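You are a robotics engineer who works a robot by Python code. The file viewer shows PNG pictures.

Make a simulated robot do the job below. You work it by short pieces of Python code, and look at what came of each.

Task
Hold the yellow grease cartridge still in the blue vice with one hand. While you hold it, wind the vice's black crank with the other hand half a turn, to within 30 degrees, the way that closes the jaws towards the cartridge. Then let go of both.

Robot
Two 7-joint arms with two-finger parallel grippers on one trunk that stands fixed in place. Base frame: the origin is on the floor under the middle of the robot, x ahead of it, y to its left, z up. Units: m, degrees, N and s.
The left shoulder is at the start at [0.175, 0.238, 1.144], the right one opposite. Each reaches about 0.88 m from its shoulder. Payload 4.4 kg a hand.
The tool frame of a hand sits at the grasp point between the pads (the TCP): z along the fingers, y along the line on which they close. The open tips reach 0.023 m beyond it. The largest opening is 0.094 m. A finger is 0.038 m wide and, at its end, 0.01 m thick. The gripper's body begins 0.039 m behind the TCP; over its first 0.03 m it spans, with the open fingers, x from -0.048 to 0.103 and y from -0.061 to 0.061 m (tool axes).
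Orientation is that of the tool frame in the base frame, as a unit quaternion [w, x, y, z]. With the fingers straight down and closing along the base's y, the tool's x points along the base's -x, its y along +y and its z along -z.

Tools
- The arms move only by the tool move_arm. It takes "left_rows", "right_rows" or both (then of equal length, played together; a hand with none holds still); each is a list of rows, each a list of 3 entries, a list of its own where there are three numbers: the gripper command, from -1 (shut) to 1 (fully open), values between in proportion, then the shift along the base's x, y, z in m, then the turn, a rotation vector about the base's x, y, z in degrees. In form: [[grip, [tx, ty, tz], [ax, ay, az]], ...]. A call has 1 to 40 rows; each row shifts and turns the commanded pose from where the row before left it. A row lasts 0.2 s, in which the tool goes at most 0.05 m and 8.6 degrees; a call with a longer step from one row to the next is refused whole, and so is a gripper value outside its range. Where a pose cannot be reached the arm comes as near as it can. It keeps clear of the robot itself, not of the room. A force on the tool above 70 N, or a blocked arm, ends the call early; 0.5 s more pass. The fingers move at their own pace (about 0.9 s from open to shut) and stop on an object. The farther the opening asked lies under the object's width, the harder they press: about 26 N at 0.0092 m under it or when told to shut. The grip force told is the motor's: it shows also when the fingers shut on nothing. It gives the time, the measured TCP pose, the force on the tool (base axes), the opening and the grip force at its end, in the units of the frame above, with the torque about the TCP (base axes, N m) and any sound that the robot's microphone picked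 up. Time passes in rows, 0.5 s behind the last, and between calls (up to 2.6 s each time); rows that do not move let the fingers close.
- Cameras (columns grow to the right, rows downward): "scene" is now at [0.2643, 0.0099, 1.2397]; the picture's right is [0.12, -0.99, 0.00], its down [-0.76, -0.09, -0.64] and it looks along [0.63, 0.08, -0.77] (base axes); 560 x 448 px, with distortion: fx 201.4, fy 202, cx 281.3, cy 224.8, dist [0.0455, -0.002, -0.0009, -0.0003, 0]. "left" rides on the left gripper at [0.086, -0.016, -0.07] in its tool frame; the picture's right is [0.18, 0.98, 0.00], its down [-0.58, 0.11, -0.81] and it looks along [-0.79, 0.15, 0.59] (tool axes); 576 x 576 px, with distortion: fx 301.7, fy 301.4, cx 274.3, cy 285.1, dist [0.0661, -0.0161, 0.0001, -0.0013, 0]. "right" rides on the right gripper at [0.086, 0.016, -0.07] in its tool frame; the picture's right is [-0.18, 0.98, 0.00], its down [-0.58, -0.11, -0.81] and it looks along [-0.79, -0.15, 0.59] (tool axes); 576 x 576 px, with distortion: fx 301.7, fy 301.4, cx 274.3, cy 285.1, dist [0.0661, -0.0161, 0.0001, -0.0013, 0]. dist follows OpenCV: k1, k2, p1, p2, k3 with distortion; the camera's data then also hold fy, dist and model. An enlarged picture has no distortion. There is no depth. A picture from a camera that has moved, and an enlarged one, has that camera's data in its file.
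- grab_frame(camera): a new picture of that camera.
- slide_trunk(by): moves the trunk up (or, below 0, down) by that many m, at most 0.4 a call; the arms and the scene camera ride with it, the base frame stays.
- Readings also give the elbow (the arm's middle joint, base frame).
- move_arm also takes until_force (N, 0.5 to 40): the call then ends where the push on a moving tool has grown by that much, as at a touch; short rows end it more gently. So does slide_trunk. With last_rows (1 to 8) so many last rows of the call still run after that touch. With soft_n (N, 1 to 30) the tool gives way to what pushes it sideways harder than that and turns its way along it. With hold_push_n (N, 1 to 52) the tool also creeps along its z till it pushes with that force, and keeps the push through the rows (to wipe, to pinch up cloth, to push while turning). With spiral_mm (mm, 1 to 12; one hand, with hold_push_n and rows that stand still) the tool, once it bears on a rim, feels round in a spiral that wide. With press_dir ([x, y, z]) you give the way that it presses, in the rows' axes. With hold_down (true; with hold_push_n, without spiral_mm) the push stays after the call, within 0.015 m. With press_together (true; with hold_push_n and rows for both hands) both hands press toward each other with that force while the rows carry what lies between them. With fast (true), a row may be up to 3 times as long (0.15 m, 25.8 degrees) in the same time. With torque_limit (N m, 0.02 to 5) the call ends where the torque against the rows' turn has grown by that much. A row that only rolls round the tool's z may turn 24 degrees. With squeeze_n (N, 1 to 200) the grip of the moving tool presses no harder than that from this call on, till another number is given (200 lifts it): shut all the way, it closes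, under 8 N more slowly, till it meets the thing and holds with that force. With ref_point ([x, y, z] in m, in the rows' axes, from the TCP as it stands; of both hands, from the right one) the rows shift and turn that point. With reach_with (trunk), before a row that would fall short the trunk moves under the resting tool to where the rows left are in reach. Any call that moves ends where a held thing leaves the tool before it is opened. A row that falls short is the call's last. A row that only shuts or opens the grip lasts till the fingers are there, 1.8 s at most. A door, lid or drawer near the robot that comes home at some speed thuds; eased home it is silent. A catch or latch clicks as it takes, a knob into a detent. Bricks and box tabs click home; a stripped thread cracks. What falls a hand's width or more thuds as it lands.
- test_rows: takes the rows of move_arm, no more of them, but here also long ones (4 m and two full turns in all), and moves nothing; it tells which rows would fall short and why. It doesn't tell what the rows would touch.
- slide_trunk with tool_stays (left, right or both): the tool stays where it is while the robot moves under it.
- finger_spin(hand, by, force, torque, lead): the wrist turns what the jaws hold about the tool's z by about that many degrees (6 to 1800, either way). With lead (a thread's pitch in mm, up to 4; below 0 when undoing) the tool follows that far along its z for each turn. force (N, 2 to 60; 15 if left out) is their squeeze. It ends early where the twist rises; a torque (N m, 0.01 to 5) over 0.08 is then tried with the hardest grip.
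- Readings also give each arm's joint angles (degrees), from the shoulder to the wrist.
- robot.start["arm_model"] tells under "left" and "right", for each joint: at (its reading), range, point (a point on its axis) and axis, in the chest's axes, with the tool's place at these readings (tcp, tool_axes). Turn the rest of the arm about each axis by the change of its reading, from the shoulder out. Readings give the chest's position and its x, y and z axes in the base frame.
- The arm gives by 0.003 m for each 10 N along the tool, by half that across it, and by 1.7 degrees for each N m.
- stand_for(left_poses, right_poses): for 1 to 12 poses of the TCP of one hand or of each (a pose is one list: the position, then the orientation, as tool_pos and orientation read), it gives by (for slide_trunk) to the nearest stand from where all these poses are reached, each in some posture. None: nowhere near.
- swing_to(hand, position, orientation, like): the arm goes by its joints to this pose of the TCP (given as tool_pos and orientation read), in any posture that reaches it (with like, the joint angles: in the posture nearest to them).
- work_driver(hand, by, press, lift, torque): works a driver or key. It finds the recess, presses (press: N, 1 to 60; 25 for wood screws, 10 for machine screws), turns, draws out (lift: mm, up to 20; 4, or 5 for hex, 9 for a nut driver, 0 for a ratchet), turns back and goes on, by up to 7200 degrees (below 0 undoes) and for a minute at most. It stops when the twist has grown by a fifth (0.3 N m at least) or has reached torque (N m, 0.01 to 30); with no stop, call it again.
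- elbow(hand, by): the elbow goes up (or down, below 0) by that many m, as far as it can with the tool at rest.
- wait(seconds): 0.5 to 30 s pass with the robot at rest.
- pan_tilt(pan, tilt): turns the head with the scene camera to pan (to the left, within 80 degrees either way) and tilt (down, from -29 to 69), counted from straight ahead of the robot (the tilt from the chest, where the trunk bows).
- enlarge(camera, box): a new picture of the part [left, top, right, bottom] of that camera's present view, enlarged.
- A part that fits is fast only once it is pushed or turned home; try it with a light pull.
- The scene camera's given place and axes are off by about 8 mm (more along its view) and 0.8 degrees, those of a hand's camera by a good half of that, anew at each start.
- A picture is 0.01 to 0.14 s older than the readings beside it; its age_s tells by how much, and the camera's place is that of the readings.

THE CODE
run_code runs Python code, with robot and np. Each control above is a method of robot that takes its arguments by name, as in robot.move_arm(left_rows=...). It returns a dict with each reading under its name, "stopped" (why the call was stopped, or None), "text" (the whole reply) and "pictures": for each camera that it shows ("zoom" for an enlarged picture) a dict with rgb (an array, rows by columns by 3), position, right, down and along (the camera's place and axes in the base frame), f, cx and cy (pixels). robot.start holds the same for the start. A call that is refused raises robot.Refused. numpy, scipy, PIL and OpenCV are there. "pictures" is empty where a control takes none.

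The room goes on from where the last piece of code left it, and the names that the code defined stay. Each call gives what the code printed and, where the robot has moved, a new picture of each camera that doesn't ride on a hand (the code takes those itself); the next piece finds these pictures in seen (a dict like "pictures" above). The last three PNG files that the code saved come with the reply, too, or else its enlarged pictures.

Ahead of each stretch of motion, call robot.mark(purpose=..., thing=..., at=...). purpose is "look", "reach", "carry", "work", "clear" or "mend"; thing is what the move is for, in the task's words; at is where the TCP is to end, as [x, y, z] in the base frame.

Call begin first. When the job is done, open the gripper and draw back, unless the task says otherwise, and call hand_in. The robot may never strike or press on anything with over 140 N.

Request:
begin()

```text
The code runs in /workdir/runs/start0.
clock: 0.0
left_tool_pos: [0.4743, 0.2444, 1.1846]
left_orientation: [0.0, 0.001, 1.0, -0.001]
left_ft_force: [0.2, -0.2, -0.2]
left_torque: [-0.01, 0.03, 0.0]
left_width: 0.094
left_gripper_force: 0.1
left_joint angles: [94.3, 83.8, -31.6, 130.0, 119.9, -110.7, 76.9]
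left_elbow: [0.3779, 0.5471, 1.212]
right_tool_pos: [0.5022, -0.1674, 1.1142]
right_orientation: [0.0, 0.0, 1.0, 0.0]
right_ft_force: [0.5, 0.0, 0.9]
right_torque: [0.01, 0.0, -0.01]
right_width: 0.0941
right_gripper_force: 0.0
right_joint angles: [88.6, 63.3, -33.6, 130.2, -74.7, 114.0, -91.7]
right_elbow: [0.4603, -0.4795, 1.1269]
trunk travel left (down, up): [-0.147, 0.242]
chest position: [0.1269, 0.0003, 1.1381]
chest axes: [[0.9268, 0.0, -0.3756], [0.0, 1.0, 0.0], [0.3756, 0.0, 0.9268]]
head pan, tilt: [6.8, 50.3]
at 0 s; pictures: scene
```

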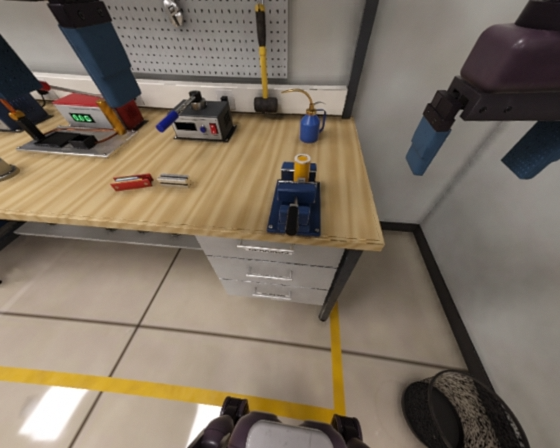

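```python
from PIL import Image
import json
print(robot.start.keys())
print(robot.start['arm_model'])
z=robot.enlarge(camera='scene',box=[245,140,345,250])
print({k:v for k,v in z['pictures']['zoom'].items() if k!='rgb'}, z['pictures']['zoom']['rgb'].shape)
Image.fromarray(z['pictures']['zoom']['rgb']).save('z0.png')
z0=z['pictures']['zoom']
L0=robot.grab_frame(camera='left')['pictures']['left']
R0=robot.grab_frame(camera='right')['pictures']['right']
S0=robot.grab_frame(camera='scene')['pictures']['scene']
for p in (L0,R0,S0): print({k:v for k,v in p.items() if k!='rgb'})
Image.fromarray(L0['rgb']).save('L0.png');Image.fromarray(R0['rgb']).save('R0.png')
```

```text
dict_keys(['stopped', 'text', 'clock', 'left_tool_pos', 'left_orientation', 'left_ft_force', 'left_torque', 'left_width', 'left_gripper_force', 'left_joint angles', 'left_elbow', 'right_tool_pos', 'right_orientation', 'right_ft_force', 'right_torque', 'right_width', 'right_gripper_force', 'right_joint angles', 'right_elbow', 'trunk travel left (down, up)', 'chest position', 'chest axes', 'head pan, tilt', 'pictures', 'arm_model'])
{'left': {'at': [94.29, 83.77, -31.62, 130.03, 119.86, -110.72, 76.92], 'range': [[-66.0, 170.0], [-23.0, 147.0], [-147.0, 147.0], [2.0, 144.0], [-164.0, 164.0], [-115.0, 115.0], [-172.0, 172.0]], 'point': [[0.02, 0.1708, 0.0], [0.0418, 0.2378, 0.0224], [0.0863, 0.3353, 0.0561], [0.2033, 0.5482, 0.1595], [0.2285, 0.4591, 0.2278], [0.2434, 0.245, 0.3236], [0.2641, 0.245, 0.2727]], 'axis': [[0.0, -0.9553, -0.2955], [-0.0749, -0.2947, 0.9527], [-0.3963, -0.8679, -0.2996], [0.8185, -0.1861, -0.5435], [-0.0636, 0.9109, -0.4078], [-0.9027, -0.2268, -0.3657], [-0.3756, 0.0003, 0.9268]], 'slides': [False, False, False, False, False, False, False], 'tcp': [0.3043, 0.245, 0.1735], 'tool_axes':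 [[-0.9268, -0.0005, -0.3756], [-0.0003, 1.0, -0.0004], [0.3756, -0.0003, -0.9268]]}, 'right': {'at': [88.58, 63.27, -33.61, 130.17, -74.69, 113.99, -91.72], 'range': [[-66.0, 170.0], [-23.0, 147.0], [-147.0, 147.0], [2.0, 144.0], [-164.0, 164.0], [-115.0, 115.0], [-172.0, 172.0]], 'point': [[0.02, -0.1708, 0.0], [0.0418, -0.2385, 0.0204], [0.1197, -0.3163, 0.0424], [0.3148, -0.4787, 0.1152], [0.3261, -0.382, 0.1765], [0.2963, -0.1674, 0.2675], [0.3169, -0.1674, 0.2165]], 'axis': [[0.0, -0.9553, 0.2955], [-0.0248, -0.2954, -0.955], [0.6935, -0.6932, 0.1965], [-0.586, -0.3839, 0.7136], [-0.1269, 0.9133, 0.3871], [-0.9266, 0.0301, -0.3748], [0.3749, -0.0001, -0.9271]], 'slides': [False, False, False, False, False, False, False], 'tcp': [0.357, -0.1674, 0.1173], 'tool_axes': [[-0.9271, 0.0, -0.3749], [0.0, 1.0, -0.0001], [0.3749, -0.0001, -0.9271]]}}
{'position': array([0.2643, 0.0099, 1.2397]), 'right': array([ 0.1183, -0.993 ,  0.    ]), 'down': array([-0.7641, -0.091 , -0.6387]), 'along': array([ 0.6342,  0.0755, -0.7695]), 'f': 823.5, 'cx': 224.3, 'cy': 342.7, 'age_s': 0.086} (445, 560, 3)
{'position': array([0.3881, 0.2301, 1.2567]), 'right': array([-1.846e-01,  9.828e-01,  1.000e-04]), 'down': array([0.5814, 0.109 , 0.8063]), 'along': array([ 0.7924,  0.1489, -0.5915]), 'f': 301.7, 'cx': 274.3, 'cy': 285.1, 'fy': 301.4, 'dist': array([ 0.0661, -0.0161,  0.0001, -0.0013,  0.    ]), 'model': 'radial', 'age_s': 0.107}
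{'position': array([ 0.415 , -0.1504,  1.1843]), 'right': array([1.843e-01, 9.829e-01, 9.000e-04]), 'down': array([ 0.5811, -0.1098,  0.8064]), 'along': array([ 0.7927, -0.1481, -0.5914]), 'f': 301.7, 'cx': 274.3, 'cy': 285.1, 'fy': 301.4, 'dist': array([ 0.0661, -0.0161,  0.0001, -0.0013,  0.    ]), 'model': 'radial', 'age_s': 0.095}
{'position': array([0.2643, 0.0099, 1.2397]), 'right': array([ 0.1183, -0.993 ,  0.    ]), 'down': array([-0.7641, -0.091 , -0.6387]), 'along': array([ 0.6342,  0.0755, -0.7695]), 'f': 201.4, 'cx': 281.3, 'cy': 224.8, 'fy': 202.0, 'dist': array([ 0.0455, -0.002 , -0.0009, -0.0003,  0.    ]), 'model': 'radial', 'age_s': 0.086}
at 0 s; pictures: z0.png, L0.png, R0.png
```

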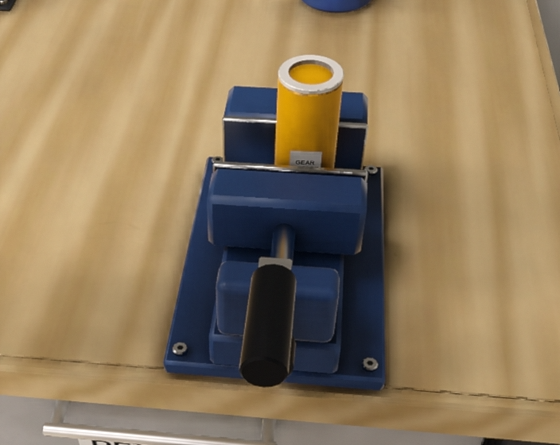

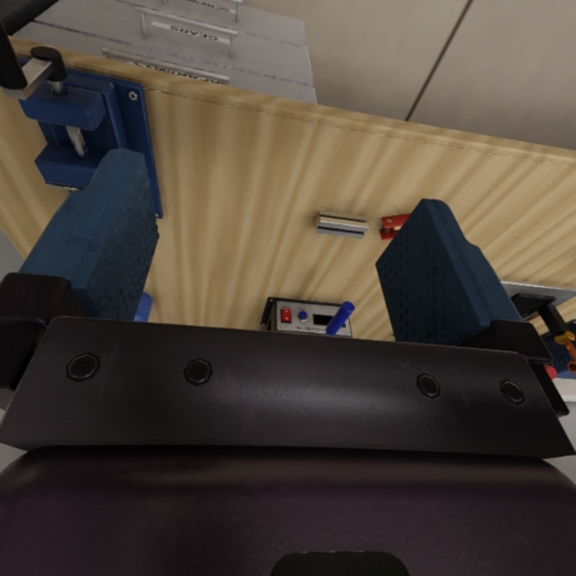

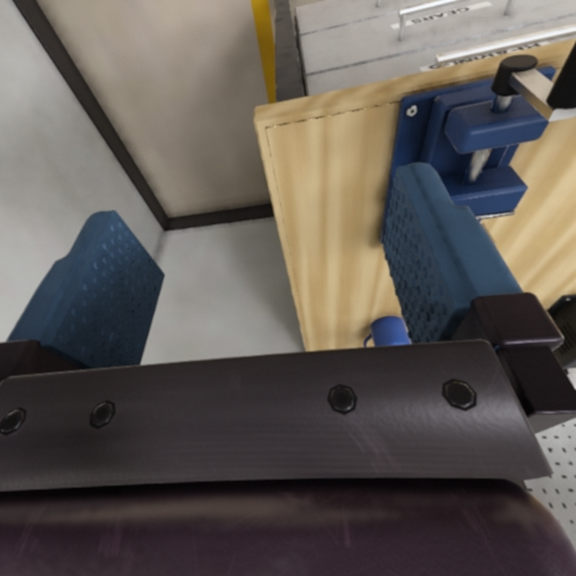

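```python
def zoom(cam,box,name):
    p=robot.enlarge(camera=cam,box=box)['pictures']['zoom']
    Image.fromarray(p['rgb']).save(name+'.png')
    print(name,{k:v for k,v in p.items() if k!='rgb'},p['rgb'].shape)
    return p
zL=zoom('left',[0,0,220,220],'zL')
zR=zoom('right',[370,20,576,240],'zR')
zS=zoom('scene',[255,148,335,242],'zS')
```

```text
zL {'position': array([0.3881, 0.2301, 1.2567]), 'right': array([-1.846e-01,  9.828e-01,  1.000e-04]), 'down': array([0.5814, 0.109 , 0.8063]), 'along': array([ 0.7924,  0.1489, -0.5915]), 'f': 824.4, 'cx': 716.8, 'cy': 746.4, 'age_s': 0.107} (576, 576, 3)
zR {'position': array([ 0.415 , -0.1504,  1.1843]), 'right': array([1.843e-01, 9.829e-01, 9.000e-04]), 'down': array([ 0.5811, -0.1098,  0.8064]), 'along': array([ 0.7927, -0.1481, -0.5914]), 'f': 821.5, 'cx': -217.4, 'cy': 693.6, 'age_s': 0.095} (576, 576, 3)
zS {'position': array([0.2643, 0.0099, 1.2397]), 'right': array([ 0.1183, -0.993 ,  0.    ]), 'down': array([-0.7641, -0.091 , -0.6387]), 'along': array([ 0.6342,  0.0755, -0.7695]), 'f': 962.9, 'cx': 214.8, 'cy': 363.3, 'age_s': 0.086} (445, 560, 3)
at 0 s; pictures: zL.png, zR.png, zS.png
```

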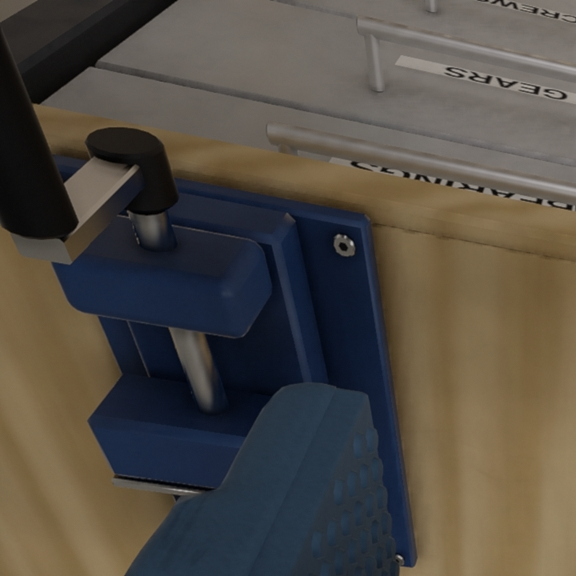

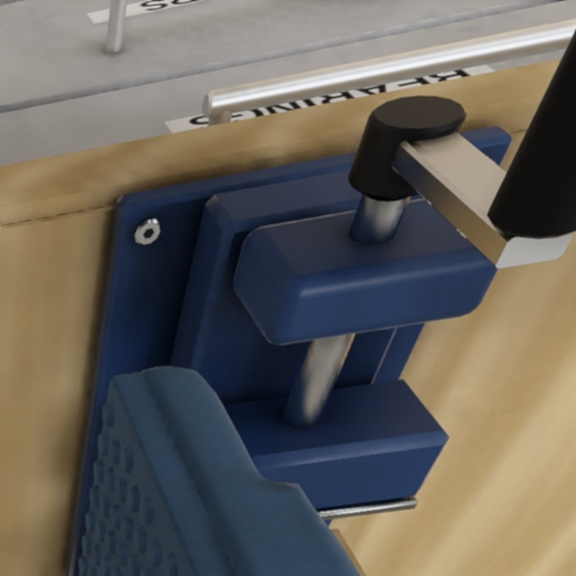

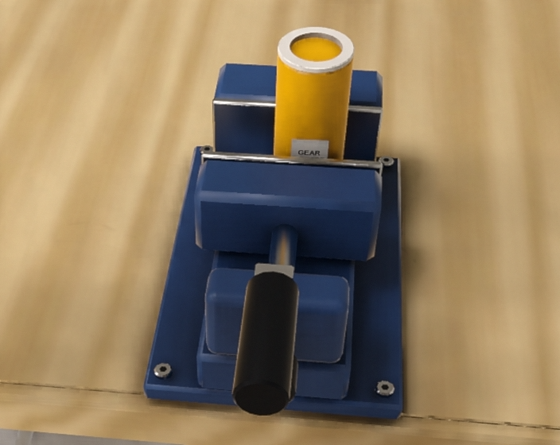

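```python
import cv2
np.set_printoptions(precision=4,suppress=True)
def ray(p,uv):
    u,v=uv
    if 'dist' in p:
        K=np.array([[p['f'],0,p['cx']],[0,p['fy'],p['cy']],[0,0,1]])
        x,y=cv2.undistortPoints(np.array([[[u,v]]],float),K,np.array(p['dist']))[0,0]
    else:
        x=(u-p['cx'])/p['f'];y=(v-p['cy'])/p['f']
    d=np.array(p['along'])+x*np.array(p['right'])+y*np.array(p['down'])
    return np.array(p['position']),d/np.linalg.norm(d)
def tri(*obs):
    A=np.zeros((3,3));b=np.zeros(3);rs=[ray(p,uv) for p,uv in obs]
    for o,d in rs:
        M=np.eye(3)-np.outer(d,d);A+=M;b+=M@o
    X=np.linalg.solve(A,b)
    return X,[round(float(np.linalg.norm(np.cross(X-o,d))),4) for o,d in rs]
def onplane(p,uv,ax,val):
    o,d=ray(p,uv);return o+d*(val-o[ax])/d[ax]
def proj(p,X):
    X=np.atleast_2d(X)-p['position']
    x=X@p['right']/(X@p['along']);y=X@p['down']/(X@p['along'])
    if 'dist' in p:
        k1,k2,p1,p2,k3=p['dist'];r2=x*x+y*y;s=1+k1*r2+k2*r2*r2
        x,y=x*s+2*p1*x*y+p2*(r2+2*x*x),y*s+p1*(r2+2*y*y)+2*p2*x*y
        return np.c_[p['cx']+p['f']*x,p['cy']+p['fy']*y]
    return np.c_[p['cx']+p['f']*x,p['cy']+p['f']*y]
print('boltL',tri((zS,(162.5,370.5)),(zL,(344,245))))
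print('boltR',tri((zS,(385.5,388.5)),(zR,(147,232))))
print('hub',tri((zL,(125,146)),(zR,(418,113))))
print('arm end y+',tri((zS,(256,264)),(zL,(72,263)),(zR,(565,257))))
print('arm end y-',tri((zS,(294,266)),(zL,(22,257)),(zR,(498,267))))
print('bar y-',tri((zS,(383,166)),(zL,(113,483))))
print('bar y+',tri((zS,(202,156)),(zR,(415,505))))
print('plate far y+',tri((zS,(196,147)),(zL,(412,567))))
print('plate near y+',tri((zS,(145,385)),(zL,(366,220)),(zR,(506,133))))
print('screw at jaw',tri((zL,(213,400)),(zR,(303,414))))
```

```text
boltL (array([0.6031, 0.0812, 0.8152]), [0.002, 0.002])
boltR (array([ 0.588 , -0.0399,  0.8457]), [0.0047, 0.0047])
hub (array([0.549 , 0.0281, 0.8832]), [0.0019, 0.0019])
arm end y+ (array([0.5581, 0.0329, 0.9557]), [0.0064, 0.0032, 0.0056])
arm end y- (array([0.5586, 0.017 , 0.9556]), [0.0064, 0.0031, 0.0051])
bar y- (array([ 0.7111, -0.0336,  0.8875]), [0.0004, 0.0004])
bar y+ (array([0.6897, 0.0685, 0.91  ]), [0.0061, 0.0061])
plate far y+ (array([0.8199, 0.0899, 0.8062]), [0.0005, 0.0005])
plate near y+ (array([0.5867, 0.0937, 0.8251]), [0.0067, 0.005, 0.0052])
screw at jaw (array([0.6594, 0.0278, 0.8813]), [0.0038, 0.0038])
at 0 s; pictures: none, as the robot has not moved
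```

```python
zS1=zoom('scene',[270,148,330,196],'zS1')
zS2=zoom('scene',[265,192,325,240],'zS2')
zS3=zoom('scene',[220,170,400,314],'zS3')
```

```text
zS1 {'position': array([0.2643, 0.0099, 1.2397]), 'right': array([ 0.1183, -0.993 ,  0.    ]), 'down': array([-0.7641, -0.091 , -0.6387]), 'along': array([ 0.6342,  0.0755, -0.7695]), 'f': 1886.3, 'cx': 105.3, 'cy': 712.7, 'age_s': 0.086} (445, 560, 3)
zS2 {'position': array([0.2643, 0.0099, 1.2397]), 'right': array([ 0.1183, -0.993 ,  0.    ]), 'down': array([-0.7641, -0.091 , -0.6387]), 'along': array([ 0.6342,  0.0755, -0.7695]), 'f': 1878.0, 'cx': 152.5, 'cy': 304.0, 'age_s': 0.086} (445, 560, 3)
zS3 {'position': array([0.2643, 0.0099, 1.2397]), 'right': array([ 0.1183, -0.993 ,  0.    ]), 'down': array([-0.7641, -0.091 , -0.6387]), 'along': array([ 0.6342,  0.0755, -0.7695]), 'f': 629.4, 'cx': 192.5, 'cy': 169.7, 'age_s': 0.086} (445, 560, 3)
at 0 s; pictures: zS1.png, zS2.png, zS3.png
```

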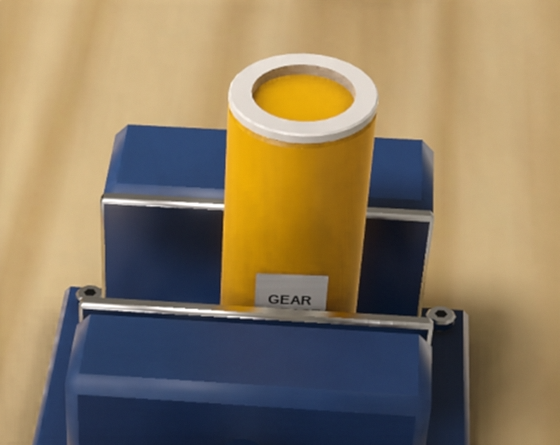

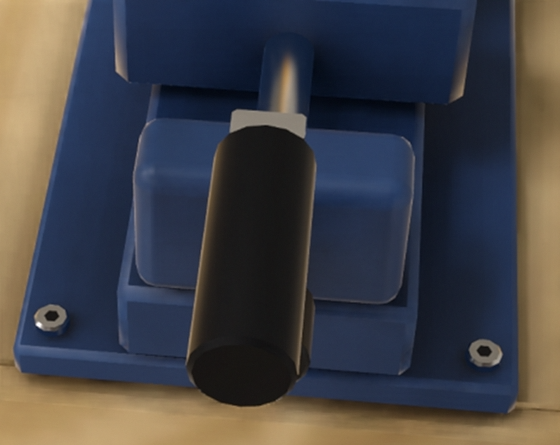

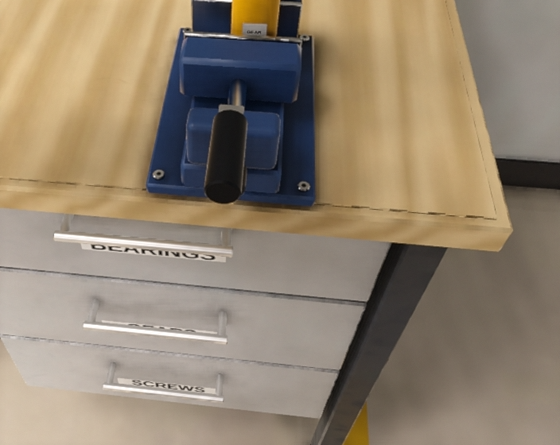

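```python
zF1=zoom('scene',[375,100,475,180],'zF1')
zF2=zoom('scene',[60,35,160,115],'zF2')
zF3=zoom('scene',[460,110,560,190],'zF3')
```

```text
zF1 {'position': array([0.2643, 0.0099, 1.2397]), 'right': array([ 0.1183, -0.993 ,  0.    ]), 'down': array([-0.7641, -0.091 , -0.6387]), 'along': array([ 0.6342,  0.0755, -0.7695]), 'f': 1144.4, 'cx': -509.4, 'cy': 688.5, 'age_s': 0.086} (445, 560, 3)
zF2 {'position': array([0.2643, 0.0099, 1.2397]), 'right': array([ 0.1183, -0.993 ,  0.    ]), 'down': array([-0.7641, -0.091 , -0.6387]), 'along': array([ 0.6342,  0.0755, -0.7695]), 'f': 1169.6, 'cx': 1221.5, 'cy': 1044.6, 'age_s': 0.086} (445, 560, 3)
zF3 {'position': array([0.2643, 0.0099, 1.2397]), 'right': array([ 0.1183, -0.993 ,  0.    ]), 'down': array([-0.7641, -0.091 , -0.6387]), 'along': array([ 0.6342,  0.0755, -0.7695]), 'f': 1160.2, 'cx': -963.0, 'cy': 630.1, 'age_s': 0.086} (445, 560, 3)
at 0 s; pictures: zF1.png, zF2.png, zF3.png
```

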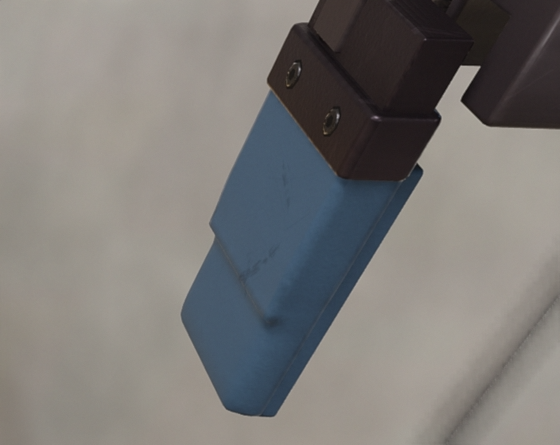

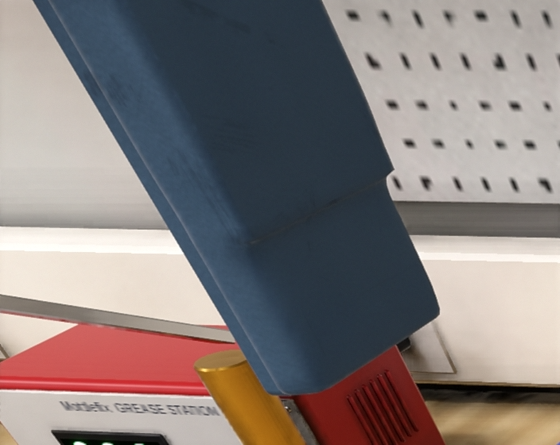

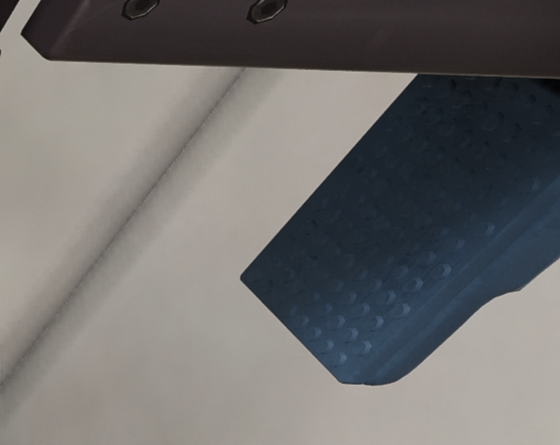

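```python
zLa=zoom('left',[60,130,200,270],'zLa')
zLb=zoom('left',[350,170,490,310],'zLb')
zRa=zoom('right',[45,180,185,320],'zRa')
zRb=zoom('right',[350,140,490,280],'zRb')
Image.fromarray(np.hstack([zLa['rgb'],zLb['rgb']])).save('Lf.png')
Image.fromarray(np.hstack([zRa['rgb'],zRb['rgb']])).save('Rf.png')
zRc=zoom('right',[230,0,430,200],'zRc')
```

```text
zLa {'position': array([0.3881, 0.2301, 1.2567]), 'right': array([-0.1846,  0.9828,  0.0001]), 'down': array([0.5814, 0.109 , 0.8063]), 'along': array([ 0.7924,  0.1489, -0.5915]), 'f': 1263.2, 'cx': 875.4, 'cy': 637.6, 'age_s': 0.107} (576, 576, 3)
zLb {'position': array([0.3881, 0.2301, 1.2567]), 'right': array([-0.1846,  0.9828,  0.0001]), 'down': array([0.5814, 0.109 , 0.8063]), 'along': array([ 0.7924,  0.1489, -0.5915]), 'f': 1252.9, 'cx': -304.1, 'cy': 472.7, 'age_s': 0.107} (576, 576, 3)
zRa {'position': array([ 0.415 , -0.1504,  1.1843]), 'right': array([0.1843, 0.9829, 0.0009]), 'down': array([ 0.5811, -0.1098,  0.8064]), 'along': array([ 0.7927, -0.1481, -0.5914]), 'f': 1254.4, 'cx': 931.7, 'cy': 431.6, 'age_s': 0.095} (576, 576, 3)
zRb {'position': array([ 0.415 , -0.1504,  1.1843]), 'right': array([0.1843, 0.9829, 0.0009]), 'down': array([ 0.5811, -0.1098,  0.8064]), 'along': array([ 0.7927, -0.1481, -0.5914]), 'f': 1261.0, 'cx': -307.4, 'cy': 596.9, 'age_s': 0.095} (576, 576, 3)
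zRc {'position': array([ 0.415 , -0.1504,  1.1843]), 'right': array([0.1843, 0.9829, 0.0009]), 'down': array([ 0.5811, -0.1098,  0.8064]), 'along': array([ 0.7927, -0.1481, -0.5914]), 'f': 882.6, 'cx': 128.5, 'cy': 810.1, 'age_s': 0.095} (576, 576, 3)
at 0 s; pictures: Lf.png, Rf.png, zRc.png
```

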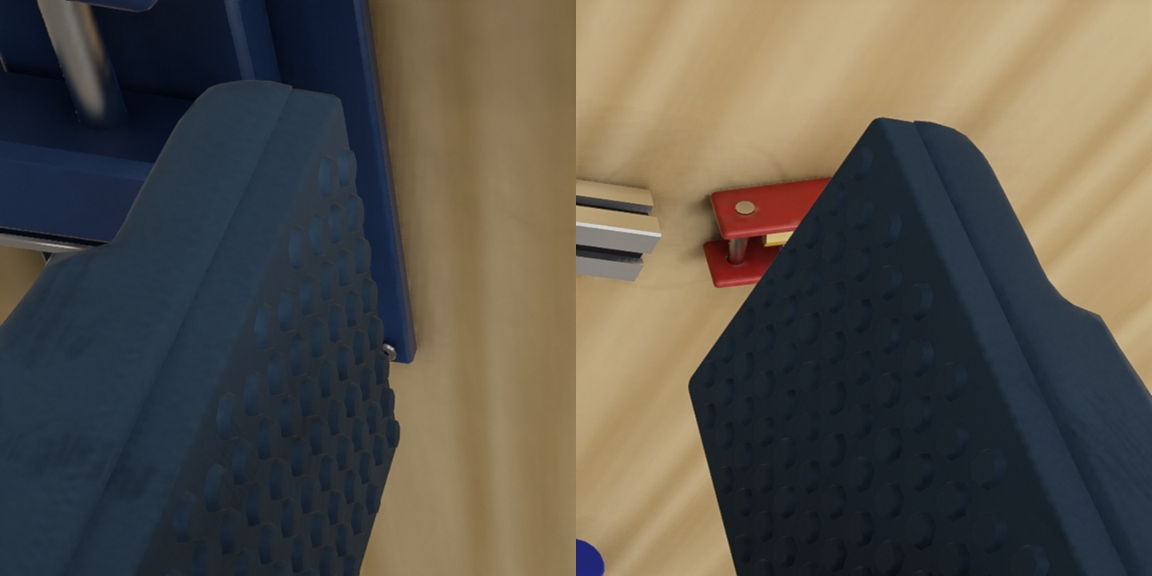

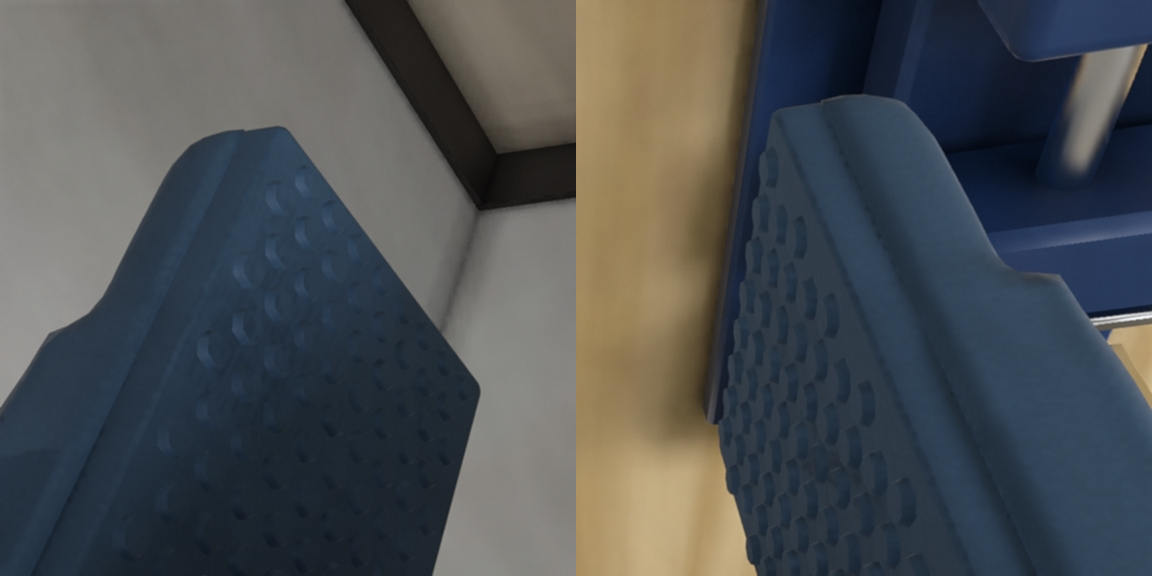

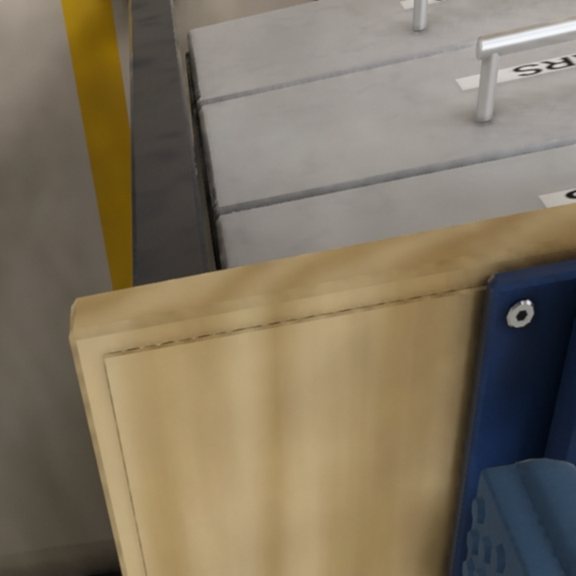

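```python
from scipy.spatial.transform import Rotation as Rot
from scipy.optimize import least_squares
def q2R(q): return Rot.from_quat([q[1],q[2],q[3],q[0]]).as_matrix()
def R2q(R):
    q=Rot.from_matrix(R).as_quat();return [float(q[3]),float(q[0]),float(q[1]),float(q[2])]
st=robot.start
def pose(r,h): return np.array(r[h+'_tool_pos']),q2R(r[h+'_orientation'])
TL0,TR0=pose(st,'left'),pose(st,'right')
P0=dict(a=.016,tw=.047,tz=.023,sx=.03,sz=-.045,s1=.02,s2=.04,
 x0=.55,y0=.027,z0=.883,psi=0.,bx=.045,bx2=.25,by=.06,bz=-.055,px=.035,px2=.26,py=.07,pz=-.057,
 ax=.012,ar=.07,aw=.008,th=0.,jx=.15,jy=.052,jz=.02,fx=.22,hr=.06,hx=-.07,cx=.185,cy=-.01,cz=.09)
prior=dict(tw=(.047,.0005),tz=(.0225,.0007),a=(.016,.004),hr=(.06,.01),cx=(.185,.05))
def V(P,l):
    c,s=np.cos(P['psi']),np.sin(P['psi'])
    return np.array([P['x0']+c*l[0]-s*l[1],P['y0']+s*l[0]+c*l[1],P['z0']+l[2]])
def CR(P,x,y,r):
    c,s=np.cos(P['th']),np.sin(P['th']);return V(P,[x,c*y-s*r,s*y+c*r])
def T(Tp,l): return Tp[0]+Tp[1]@np.array(l)
tip=lambda Tp,sx,sy:(lambda P:T(Tp,[sx*P['a'],sy*P['tw'],P['tz']]))
scr=lambda Tp,k,sy:(lambda P:T(Tp,[P['sx'],sy*P[k],P['sz']]))
bolt=lambda k,s:(lambda P:V(P,[P[k],s*P['by'],P['bz']]))
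plate=lambda k,s:(lambda P:V(P,[P[k],s*P['py'],P['pz']]))
jaw=lambda k,s:(lambda P:V(P,[P[k],s*P['jy'],P['jz']]))
arm=lambda s:(lambda P:CR(P,P['ax'],s*P['aw'],P['ar']))
hub=lambda P:V(P,[0,0,0])
hend=lambda P:CR(P,P['hx'],0,P['hr'])
ctop=lambda P:V(P,[P['cx'],P['cy'],P['cz']])
def free(n,X):
    for i in range(3):P0[n+str(i)]=X[i]
    return lambda P:np.array([P[n+str(i)] for i in range(3)])
tc=free('tc',[.58,-.21,.81]);dh=free('dh',[.6,.02,.7]);dg=free('dg',[.6,.02,.55])
OBS=[('L',zLa,(338,98),tip(TL0,1,-1),5),('L',zLb,(301,119),tip(TL0,1,1),4),('L',zLb,(113,384),tip(TL0,-1,1),4),
('R',zRa,(286,127),tip(TR0,1,-1),4),('R',zRa,(481,390),tip(TR0,-1,-1),4),('R',zRb,(198,111),tip(TR0,1,1),5),
('L',L0,(83,367),scr(TL0,'s2',-1),1.2),('L',L0,(198,371),scr(TL0,'s1',-1),1.2),('L',L0,(428,385),scr(TL0,'s1',1),1.2),('L',L0,(512,391),scr(TL0,'s2',1),1.2),
('R',R0,(12,421),scr(TR0,'s2',-1),1.2),('R',R0,(103,413),scr(TR0,'s1',-1),1.2),('R',R0,(342,398),scr(TR0,'s1',1),1.2),('R',R0,(459,394),scr(TR0,'s2',1),1.2),
('S',zF3,(342,383),tip(TR0,1,-1),4),('S',zF3,(240,277),tip(TR0,-1,-1),4),('S',zF3,(140,5),scr(TR0,'s2',1),5),('S',zF3,(267,10),scr(TR0,'s1',1),5),
('S',zF1,(272,416),tip(TR0,1,1),4),('S',zF2,(268,393),tip(TL0,1,-1),5),
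('S',zS2,(50,317),bolt('bx',1),2),('S',zS2,(485,352),bolt('bx',-1),2),('S',zS1,(89,291),bolt('bx2',1),2),('S',zS1,(441,315),bolt('bx2',-1),2),
('L',zL,(344,246),bolt('bx',1),1.5),('R',zR,(147,233),bolt('bx',-1),1.5),('L',zLa,(386,352),bolt('bx2',1),4),
('L',zL,(125,146),hub,2),('R',zR,(418,115),hub,2),
('S',zS2,(233,110),arm(1),3),('S',zS2,(305,115),arm(-1),3),('L',zL,(72,263),arm(1),2),('L',zL,(22,257),arm(-1),3),('R',zR,(565,257),arm(1),3),('R',zR,(498,267),arm(-1),2),
('S',zS1,(81,302),jaw('jx',1),3),('S',zS1,(431,323),jaw('jx',-1),3),('L',zL,(113,483),jaw('jx',-1),3),('R',zR,(415,505),jaw('jx',1),3),
('S',zS1,(103,199),jaw('fx',1),3),('S',zS1,(432,215),jaw('fx',-1),3),
('S',zS2,(243,372),hend,2),('S',zS1,(303,93),ctop,2),
('S',zS3,(497,219),tc,2),('R',zRc,(105,355),tc,2),
('S',zS3,(232,253),dh,2),('R',zR,(208,104),dh,3),
('S',zS3,(226,340),dg,2),('R',zRc,(480,47),dg,3),('L',zL,(359,26),dg,3),('L',zL,(270,135),dh,3)]
def fixcam(p,e):
    R=np.c_[p['right'],p['down'],p['along']]
    R2=R@Rot.from_rotvec(e[3:]).as_matrix()
    q=dict(p);q['position']=p['position']+R@e[:3];q['right'],q['down'],q['along']=R2.T
    return q
def solve(OBS,extra=None,show=True):
    keys=list(P0)
    def unpack(x):
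        return dict(zip(keys,x[18:])),dict(S=x[:6],L=x[6:12],R=x[12:18])
    def res(x):
        P,E=unpack(x);r=[]
        for c,p,uv,f,s in OBS: r+=list((proj(fixcam(p,E[c]),f(P))[0]-uv)/s)
        for c,k in (('S',1),('L',.55),('R',.55)):
            r+=list(E[c][:3]/(k*np.array([.006,.006,.009])))+list(E[c][3:]/(k*np.radians(.6)))
        for k,(m,s) in prior.items(): r.append((P[k]-m)/s)
        for k in keys: r.append((P[k]-P0[k])/1.)
        if extra: r+=list(extra(P,E))
        return np.array(r)
    s=least_squares(res,np.r_[np.zeros(18),[P0[k] for k in keys]],x_scale=.01,loss='soft_l1',f_scale=2)
    P,E=unpack(s.x);sd=np.sqrt(np.diag(np.linalg.inv(s.jac.T@s.jac)))
    if show:
        print({k:(round(float(P[k]),4),round(float(d),4)) for k,d in zip(keys,sd[18:]) if d<.5})
        for c in E: print(c,E[c][:3],np.degrees(E[c][3:]))
        print(np.round(np.linalg.norm(s.fun[:2*len(OBS)].reshape(-1,2),axis=1),1))
    return P,E
P,E=solve(OBS,lambda P,E:[(P['cx']-(P['jx']+P['fx'])/2)/.006,(P['ar']-P['hr']-.008)/.003])
print('cart top',ctop(P),'handle end',hend(P),'hub',hub(P),np.degrees([P['psi'],P['th']]))
```

```text
{'a': (0.0184, 0.0003), 'tw': (0.0476, 0.0003), 'tz': (0.0223, 0.0007), 'sx': (0.0259, 0.0006), 'sz': (-0.0483, 0.0008), 's1': (0.0216, 0.0003), 's2': (0.0394, 0.0005), 'x0': (0.5544, 0.0015), 'y0': (0.0288, 0.0005), 'z0': (0.8827, 0.0019), 'psi': (0.002, 0.0035), 'bx': (0.0456, 0.0008), 'bx2': (0.2406, 0.002), 'by': (0.0602, 0.0004), 'bz': (-0.047, 0.0015), 'ax': (0.0094, 0.0006), 'ar': (0.0727, 0.0011), 'aw': (0.0078, 0.0003), 'th': (-0.0074, 0.0054), 'jx': (0.1477, 0.002), 'jy': (0.0493, 0.0006), 'jz': (0.0209, 0.0019), 'fx': (0.1984, 0.0027), 'hr': (0.064, 0.003), 'hx': (-0.0553, 0.0024), 'cx': (0.1732, 0.0064), 'cy': (-0.0086, 0.0006), 'cz':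 (0.0749, 0.0041), 'tc0': (0.5937, 0.0029), 'tc1': (-0.1872, 0.0014), 'tc2': (0.8222, 0.0051), 'dh0': (0.6018, 0.0025), 'dh1': (0.0239, 0.0011), 'dh2': (0.7254, 0.004), 'dg0': (0.601, 0.0033), 'dg1': (0.0238, 0.0014), 'dg2': (0.5338, 0.0066)}
S [-0.0055 -0.0044  0.0056] [ 0.48   -0.5405  0.4465]
L [-0.0051  0.0001  0.0086] [-0.3993  0.0506  0.2755]
R [ 0.0042 -0.0009  0.0103] [ 0.2844  0.3978 -0.2422]
[0.4 0.1 0.2 0.3 0.2 0.5 0.9 0.2 0.3 0.6 0.9 0.7 0.4 0.3 0.4 0.4 0.2 0.3
 0.6 0.3 0.3 0.2 0.7 0.3 0.5 0.6 0.7 0.7 0.5 0.2 0.2 0.9 0.5 0.8 0.4 0.3
 0.2 0.6 0.5 0.6 0.5 0.3 0.  0.1 0.  0.7 0.2 0.1 0.3 0.4 0.7]
cart top [0.7277 0.0206 0.9576] handle end [0.4991 0.0292 0.9467] hub [0.5544 0.0288 0.8827] [ 0.1118 -0.4213]
at 0 s; pictures: none, as the robot has not moved
```

```python
Rdown=np.diag([-1.,1,-1])
Rfwd=Rot.from_euler('y',-90,degrees=True).as_matrix()@Rdown
def Rx(a): return Rot.from_euler('x',a,degrees=True).as_matrix()
def rows_from(poses,start,grips):
    rows=[];p,R=start
    if np.isscalar(grips):grips=[grips]*len(poses)
    for (p2,R2),g in zip(poses,grips):
        rows.append([float(g),[float(v) for v in np.array(p2)-p],[float(v) for v in Rot.from_matrix(R2@R.T).as_rotvec(degrees=True)]])
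        p,R=np.array(p2),R2
    return rows
H=hub(P);r=P['hr']
def crankpose(a,roll,x=.522): return np.array([x,H[1],H[2]])+Rx(a)@[0,0,r],Rx(a+roll)@Rfwd
for roll in (0,-45,-90,-135,-179,90):
    ps=[crankpose(0,roll,.46),crankpose(0,roll)]+[crankpose(a,roll) for a in range(15,181,15)]+[crankpose(180,roll,.455)]
    t=robot.test_rows(right_rows=rows_from(ps,TR0,1))
    print(roll,t['text']);
print({k:v for k,v in t.items() if k!='text'})
t=robot.test_rows(left_rows=rows_from([([.728,.0206,1.02],Rdown),([.728,.0206,.938],Rdown)],TL0,1));print(t['text'])
```

```text
0 right hand would fall short: row 1, 2, 3, 4, 5, 6, 7, 8, 9, 10, 11, 12, 13, 14, 15 (row 1: joint 4, 6 at its end (1 is at the shoulder); short by 0.182 m and 63.0 degrees; another posture of the arm reaches the last pose; with reach_with the robot looks for a place from which the rows are in reach)
-45 right hand would fall short: row 1, 2, 3, 4, 5, 6, 7, 8, 9, 10, 11, 12, 13, 14, 15 (row 1: joint 4, 6 at its end (1 is at the shoulder); short by 0.167 m and 63.0 degrees; another posture of the arm reaches the last pose; with reach_with the robot looks for a place from which the rows are in reach)
-90 right hand would fall short: row 1, 2, 3, 4, 5, 6, 7, 8, 9, 10, 11, 12, 13, 14, 15 (row 1: the arm would meet the robot's body; short by 0.05 m and 23.0 degrees; another posture of the arm reaches the last pose; with reach_with the robot looks for a place from which the rows are in reach)
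-135 right hand would fall short: row 1, 2, 3, 4, 5, 6, 7, 8, 9, 10, 11, 12, 13, 14, 15 (row 1: the arm would meet the robot's body; short by 0.063 m and 36.0 degrees; another posture of the arm reaches the last pose; with reach_with the robot looks for a place from which the rows are in reach)
-179 right hand would fall short: row 1, 2, 3, 4, 5, 6, 7, 8, 9, 10, 11, 12, 13, 14, 15 (row 1: the arm would meet the robot's body; short by 0.078 m and 53.0 degrees; another posture of the arm reaches the last pose; with reach_with the robot looks for a place from which the rows are in reach)
90 right hand would fall short: row 1, 2, 3, 4, 5, 6, 7, 8, 9, 10, 11, 12, 13, 14, 15 (row 1: joint 4, 6 at its end (1 is at the shoulder); short by 0.19 m and 87.0 degrees; another posture of the arm reaches the last pose; with reach_with the robot looks for a place from which the rows are in reach)
{'stopped': None, 'right hand would fall short': 'row 1, 2, 3, 4, 5, 6, 7, 8, 9, 10, 11, 12, 13, 14, 15 (row 1: joint 4, 6 at its end (1 is at the shoulder); short by 0.19 m and 87.0 degrees; another posture of the arm reaches the last pose; with reach_with the robot looks for a place from which the rows are in reach)', 'pictures': {}}
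every row is in reach
at 0 s; pictures: scene
```

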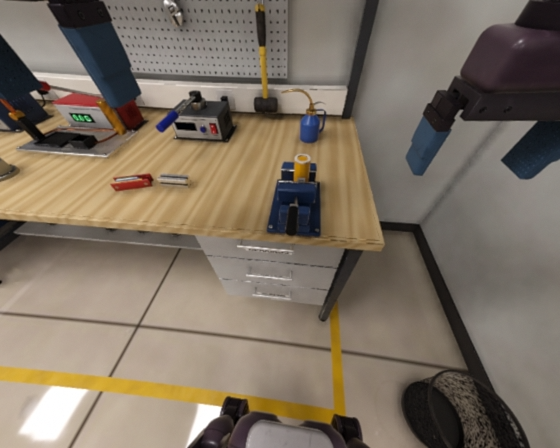

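```python
AM=st['arm_model'];CP=np.array(st['chest position']);CA=np.array(st['chest axes']).T
def fk(h,q,cp=CP,ca=CA):
    m=AM[h];R=np.eye(3);t=np.zeros(3);pts=[];axs=[]
    for i in range(7):
        a=np.array(m['axis'][i]);a=a/np.linalg.norm(a);p=np.array(m['point'][i])
        pts.append(cp+ca@(R@p+t));axs.append(ca@R@a)
        Ri=cv2.Rodrigues(a*np.radians(q[i]-m['at'][i]))[0]
        t=R@(p-Ri@p)+t;R=R@Ri
    return cp+ca@(R@m['tcp']+t),ca@R@np.array(m['tool_axes']).T,np.array(pts),np.array(axs)
qR0=np.array(st['right_joint angles']);qL0=np.array(st['left_joint angles'])
print(fk('right',qR0)[:3])
def ik(h,p,R,q0,n=60,**kw):
    lo,hi=np.array(AM[h]['range']).T;q=np.array(q0,float)
    for _ in range(n):
        pp,RR,pts,axs=fk(h,q,**kw)
        e=np.r_[p-pp,.3*Rot.from_matrix(R@RR.T).as_rotvec()]
        if np.linalg.norm(e)<2e-4: return q,True
        J=np.vstack([np.cross(axs,pp-pts).T,.3*axs.T])
        dq=np.degrees(J.T@np.linalg.solve(J@J.T+1e-4*np.eye(6),e));dq*=min(1,20/np.abs(dq).max())
        q=np.clip(q+dq,lo,hi)
    return q,False
rng=np.random.default_rng(0);lo,hi=np.array(AM['right']['range']).T
for a,x in ((0,.47),(0,.522),(90,.522),(180,.522)):
    p,R=crankpose(a,-90,x);sols=[]
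    for k in range(60):
        q,ok=ik('right',p,R,rng.uniform(lo,hi))
        if ok: sols.append(np.r_[q,fk('right',q)[2][3]*1000])
    sols=np.array(sols);print(a,x,len(sols))
    if len(sols):print(np.round(sols[np.argsort(sols[:,-1])][::max(1,len(sols)//8)]))
for roll in (0,-90,180,90):
  print(roll,robot.stand_for(right_poses=[list(map(float,p))+R2q(R) for p,R in [crankpose(0,roll,.47)]+[crankpose(a,roll) for a in (0,45,90,135,180)]+[crankpose(180,roll,.46)]])['text'])
```

```text
(array([ 0.5018, -0.1672,  1.1129]), array([[-1.    ,  0.0003,  0.0002],
       [ 0.0003,  1.    , -0.0005],
       [-0.0002, -0.0005, -1.    ]]), array([[ 0.1454, -0.1705,  1.1306],
       [ 0.1733, -0.2382,  1.1413],
       [ 0.2537, -0.316 ,  1.1325],
       [ 0.4618, -0.4785,  1.1268],
       [ 0.4953, -0.3818,  1.1794],
       [ 0.5018, -0.1672,  1.2749],
       [ 0.5017, -0.1672,  1.2199]]))
0 0.47 18
[[  30.    7.  -58.  130.  112.   77.  141.  217. -248.  758.]
 [  44.   15.  -66.  131.  117.   93.  148.  314. -280.  789.]
 [  -8.  -23.  -46.  129.  -74.  -28.  -59.   -0.  -77.  827.]
 [  56.   20.  -74.  131.  123.  106.  155.  385. -289.  831.]
 [  65.   22.  -81.  131.  -51. -114.  -18.  432. -286.  870.]
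 [  66.   22.  -81.  131.  -51. -115.  -17.  436. -286.  875.]
 [ 145.   -7. -131.  130.   51. -115.   91.  436.   11. 1269.]
 [ 145.   -7. -131.  130.   51. -115.   91.  436.   11. 1269.]
 [ 145.   -7. -131.  130. -129.  115.  -89.  436.   11. 1269.]]
0 0.522 22
[[  21.   -5.  -44.  125.  -66.  -57.  -48.  159. -182.  758.]
 [  17.   -9.  -42.  125.  -67.  -50.  -51.  129. -156.  765.]
 [  39.   11.  -55.  126.  -60.  -80.  -35.  285. -264.  776.]
 [  47.   16.  -60.  126.  -57.  -88.  -30.  333. -284.  798.]
 [   4.  -23.  -38.  125.  -66.  -33.  -62.   63.  -80.  803.]
 [   4.  -23.  -38.  125.  -66.  -33.  -62.   63.  -80.  803.]
 [  48.   17.  -61.  126.  -56.  -90.  -29.  343. -287.  804.]
 [  55.   21.  -67.  127.  -52.  -97.  -23.  384. -298.  832.]
 [  66.   25.  -75.  127.  -46. -107.  -15.  440. -303.  883.]
 [  73.   26.  -81.  127.  -41. -112.   -9.  469. -299.  917.]
 [ 141.    1. -133.  126. -140.  113.  -98.  474.  -37. 1268.]]
90 0.522 12
[[  16.    7.  -40.  126.  114.   51. -126.  132. -263.  754.]
 [  12.    2.  -37.  126.  114.   45. -129.  106. -235.  756.]
 [  21.   13.  -44.  126.  -65.  -58.   59.  168. -295.  757.]
 [  25.   17.  -48.  126.  -64.  -65.   62.  200. -319.  764.]
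 [  28.   20.  -51.  126.  117.   69. -116.  222. -333.  770.]
 [  33.   24.  -55.  127.  -61.  -75.   68.  256. -351.  783.]
 [  37.   26.  -58.  127.  120.   79. -110.  277. -360.  793.]
 [  57.   35.  -77.  127.  -51.  -99.   84.  396. -380.  870.]
 [  61.   36.  -81.  127.  -49. -102.   86.  412. -378.  883.]
 [  70.   37.  -89.  127.  -44. -109.   93.  452. -367.  923.]
 [  72.   37.  -91.  127.  137.  110.  -86.  458. -365.  930.]
 [ 133.   -3. -146.  126. -142.  115.    5.  484.  -28. 1207.]]
180 0.522 16
[[  23.    8.  -50.  111.  -76.  -59.  161.  177. -259.  754.]
 [  25.    9.  -51.  111.  105.   62.  -18.  189. -267.  755.]
 [   1.  -18.  -32.  110.  -95.  -24.  157.   45. -114.  793.]
 [  -2.  -23.  -29.  110. -101.  -18.  160.   33.  -87.  809.]
 [  -2.  -23.  -29.  110. -101.  -17.  160.   32.  -84.  810.]
 [  69.   25.  -92.  112.  -45. -108. -172.  445. -301.  887.]
 [  71.   25.  -95.  112.  -43. -110. -170.  456. -295.  898.]
 [ 123.   -8. -142.  110. -144.  115.   85.  483.  -20. 1139.]]
0 by: None
-90 by: 0.1
180 by: 0.0
90 by: 0.2
at 0 s; pictures: scene
```

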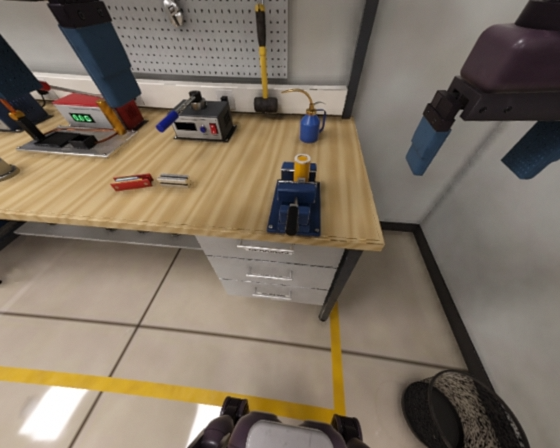

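```python
for roll in (0,45,90,135,179,-135,-90):
    ps=[crankpose(0,roll,.47),crankpose(0,roll)]+[crankpose(a,roll) for a in range(15,181,15)]+[crankpose(180,roll,.46)]
    t=robot.test_rows(left_rows=rows_from(ps,TL0,1))
    print(roll,t['text'],'|',robot.stand_for(left_poses=[list(map(float,p))+R2q(R) for p,R in [ps[0]]+ps[1::3]+[ps[-1]]])['text'])
    out=[]
    q=np.array([44,15,-66,131,-60,-93,0.])
    for p,R in [ps[0]]+ps[1::3]+[ps[-1]]:
        q,ok=ik('left',p,R,q);out.append((np.round(q).astype(int).tolist(),ok))
    print('   ',out[0],out[3],out[-1])
t=robot.test_rows(right_rows=rows_from([([.728,.0206,1.02],Rdown),([.728,.0206,.938],Rdown)],TR0,1));print(t['text'])
```

```text
0 left hand would fall short: row 1, 2, 3, 4, 5, 6, 7, 8, 9, 10, 11, 12, 13, 14, 15 (row 1: joint 4, 6 at its end (1 is at the shoulder); short by 0.247 m and 69.0 degrees; another posture of the arm reaches the last pose; with reach_with the robot looks for a place from which the rows are in reach) | by: 0.0
    ([31, 18, -57, 138, -63, -80, 54], True) ([52, 21, -71, 119, -56, -93, -15], True) ([60, 32, -94, 123, -56, -111, -87], True)
45 left hand would fall short: row 1, 2, 3, 4, 5, 6, 7, 8, 9, 10, 11, 12, 13, 14, 15 (row 1: joint 4, 6 at its end (1 is at the shoulder); short by 0.244 m and 75.0 degrees; another posture of the arm reaches the last pose; with reach_with the robot looks for a place from which the rows are in reach) | by: 0.0
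    ([39, 23, -63, 138, -61, -89, 13], True) ([60, 24, -78, 119, -51, -101, -54], True) ([65, 31, -99, 123, -52, -115, -128], True)
90 left hand would fall short: row 1, 2, 3, 4, 5, 6, 7, 8, 9, 10, 11, 12, 13, 14, 15 (row 1: joint 4, 6 at its end (1 is at the shoulder); short by 0.237 m and 89.0 degrees; another posture of the arm reaches the last pose; with reach_with the robot looks for a place from which the rows are in reach) | by: 0.0
    ([47, 27, -69, 138, -59, -98, -27], True) ([69, 25, -85, 119, -45, -109, -92], True) ([66, 31, -100, 123, -52, -115, -172], False)
135 left hand would fall short: row 1, 2, 3, 4, 5, 6, 7, 8, 9, 10, 11, 12, 13, 14, 15 (row 1: joint 4, 6 at its end (1 is at the shoulder); short by 0.214 m and 99.0 degrees; another posture of the arm reaches the last pose; with reach_with the robot looks for a place from which the rows are in reach) | by: 0.0
    ([56, 30, -76, 138, -55, -107, -66], True) ([78, 25, -93, 119, -37, -115, -129], True) ([97, 14, -129, 123, -7, -115, -172], False)
179 left hand would fall short: row 1, 2, 3, 4, 5, 6, 7, 8, 9, 10, 11, 12, 13, 14, 15 (row 1: the arm would meet the robot's body; short by 0.071 m and 39.0 degrees; another posture of the arm reaches the last pose; with reach_with the robot looks for a place from which the rows are in reach) | by: 0.0
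    ([66, 32, -83, 138, -50, -115, -103], True) ([79, 25, -94, 119, -36, -115, -172], False) ([127, -20, -147, 121, 52, -115, -162], False)
-135 left hand would fall short: row 1, 2, 3, 4, 5, 6, 7, 8, 9, 10, 11, 12, 13, 14, 15 (row 1: joint 4 at its end (1 is at the shoulder); short by 0.233 m and 107.0 degrees; another posture of the arm reaches the last pose; with reach_with the robot looks for a place from which the rows are in reach) | by: 0.0
    ([66, 32, -83, 138, -50, -115, -149], True) ([132, -3, -136, 118, 37, -115, -143], False) ([137, -23, -147, 119, 66, -103, -172], False)
-90 left hand would fall short: row 1, 2, 3, 4, 5, 6, 7, 8, 9, 10, 11, 12, 13, 14, 15 (row 1: joint 4 at its end (1 is at the shoulder); short by 0.243 m and 91.0 degrees; another posture of the arm reaches the last pose; with reach_with the robot looks for a place from which the rows are in reach) | by: 0.0
    ([17, 7, -49, 137, -66, -62, 135], True) ([37, 14, -58, 119, -64, -77, 66], True) ([40, 30, -76, 123, -67, -91, -7], True)
every row is in reach
at 0 s; pictures: scene
```

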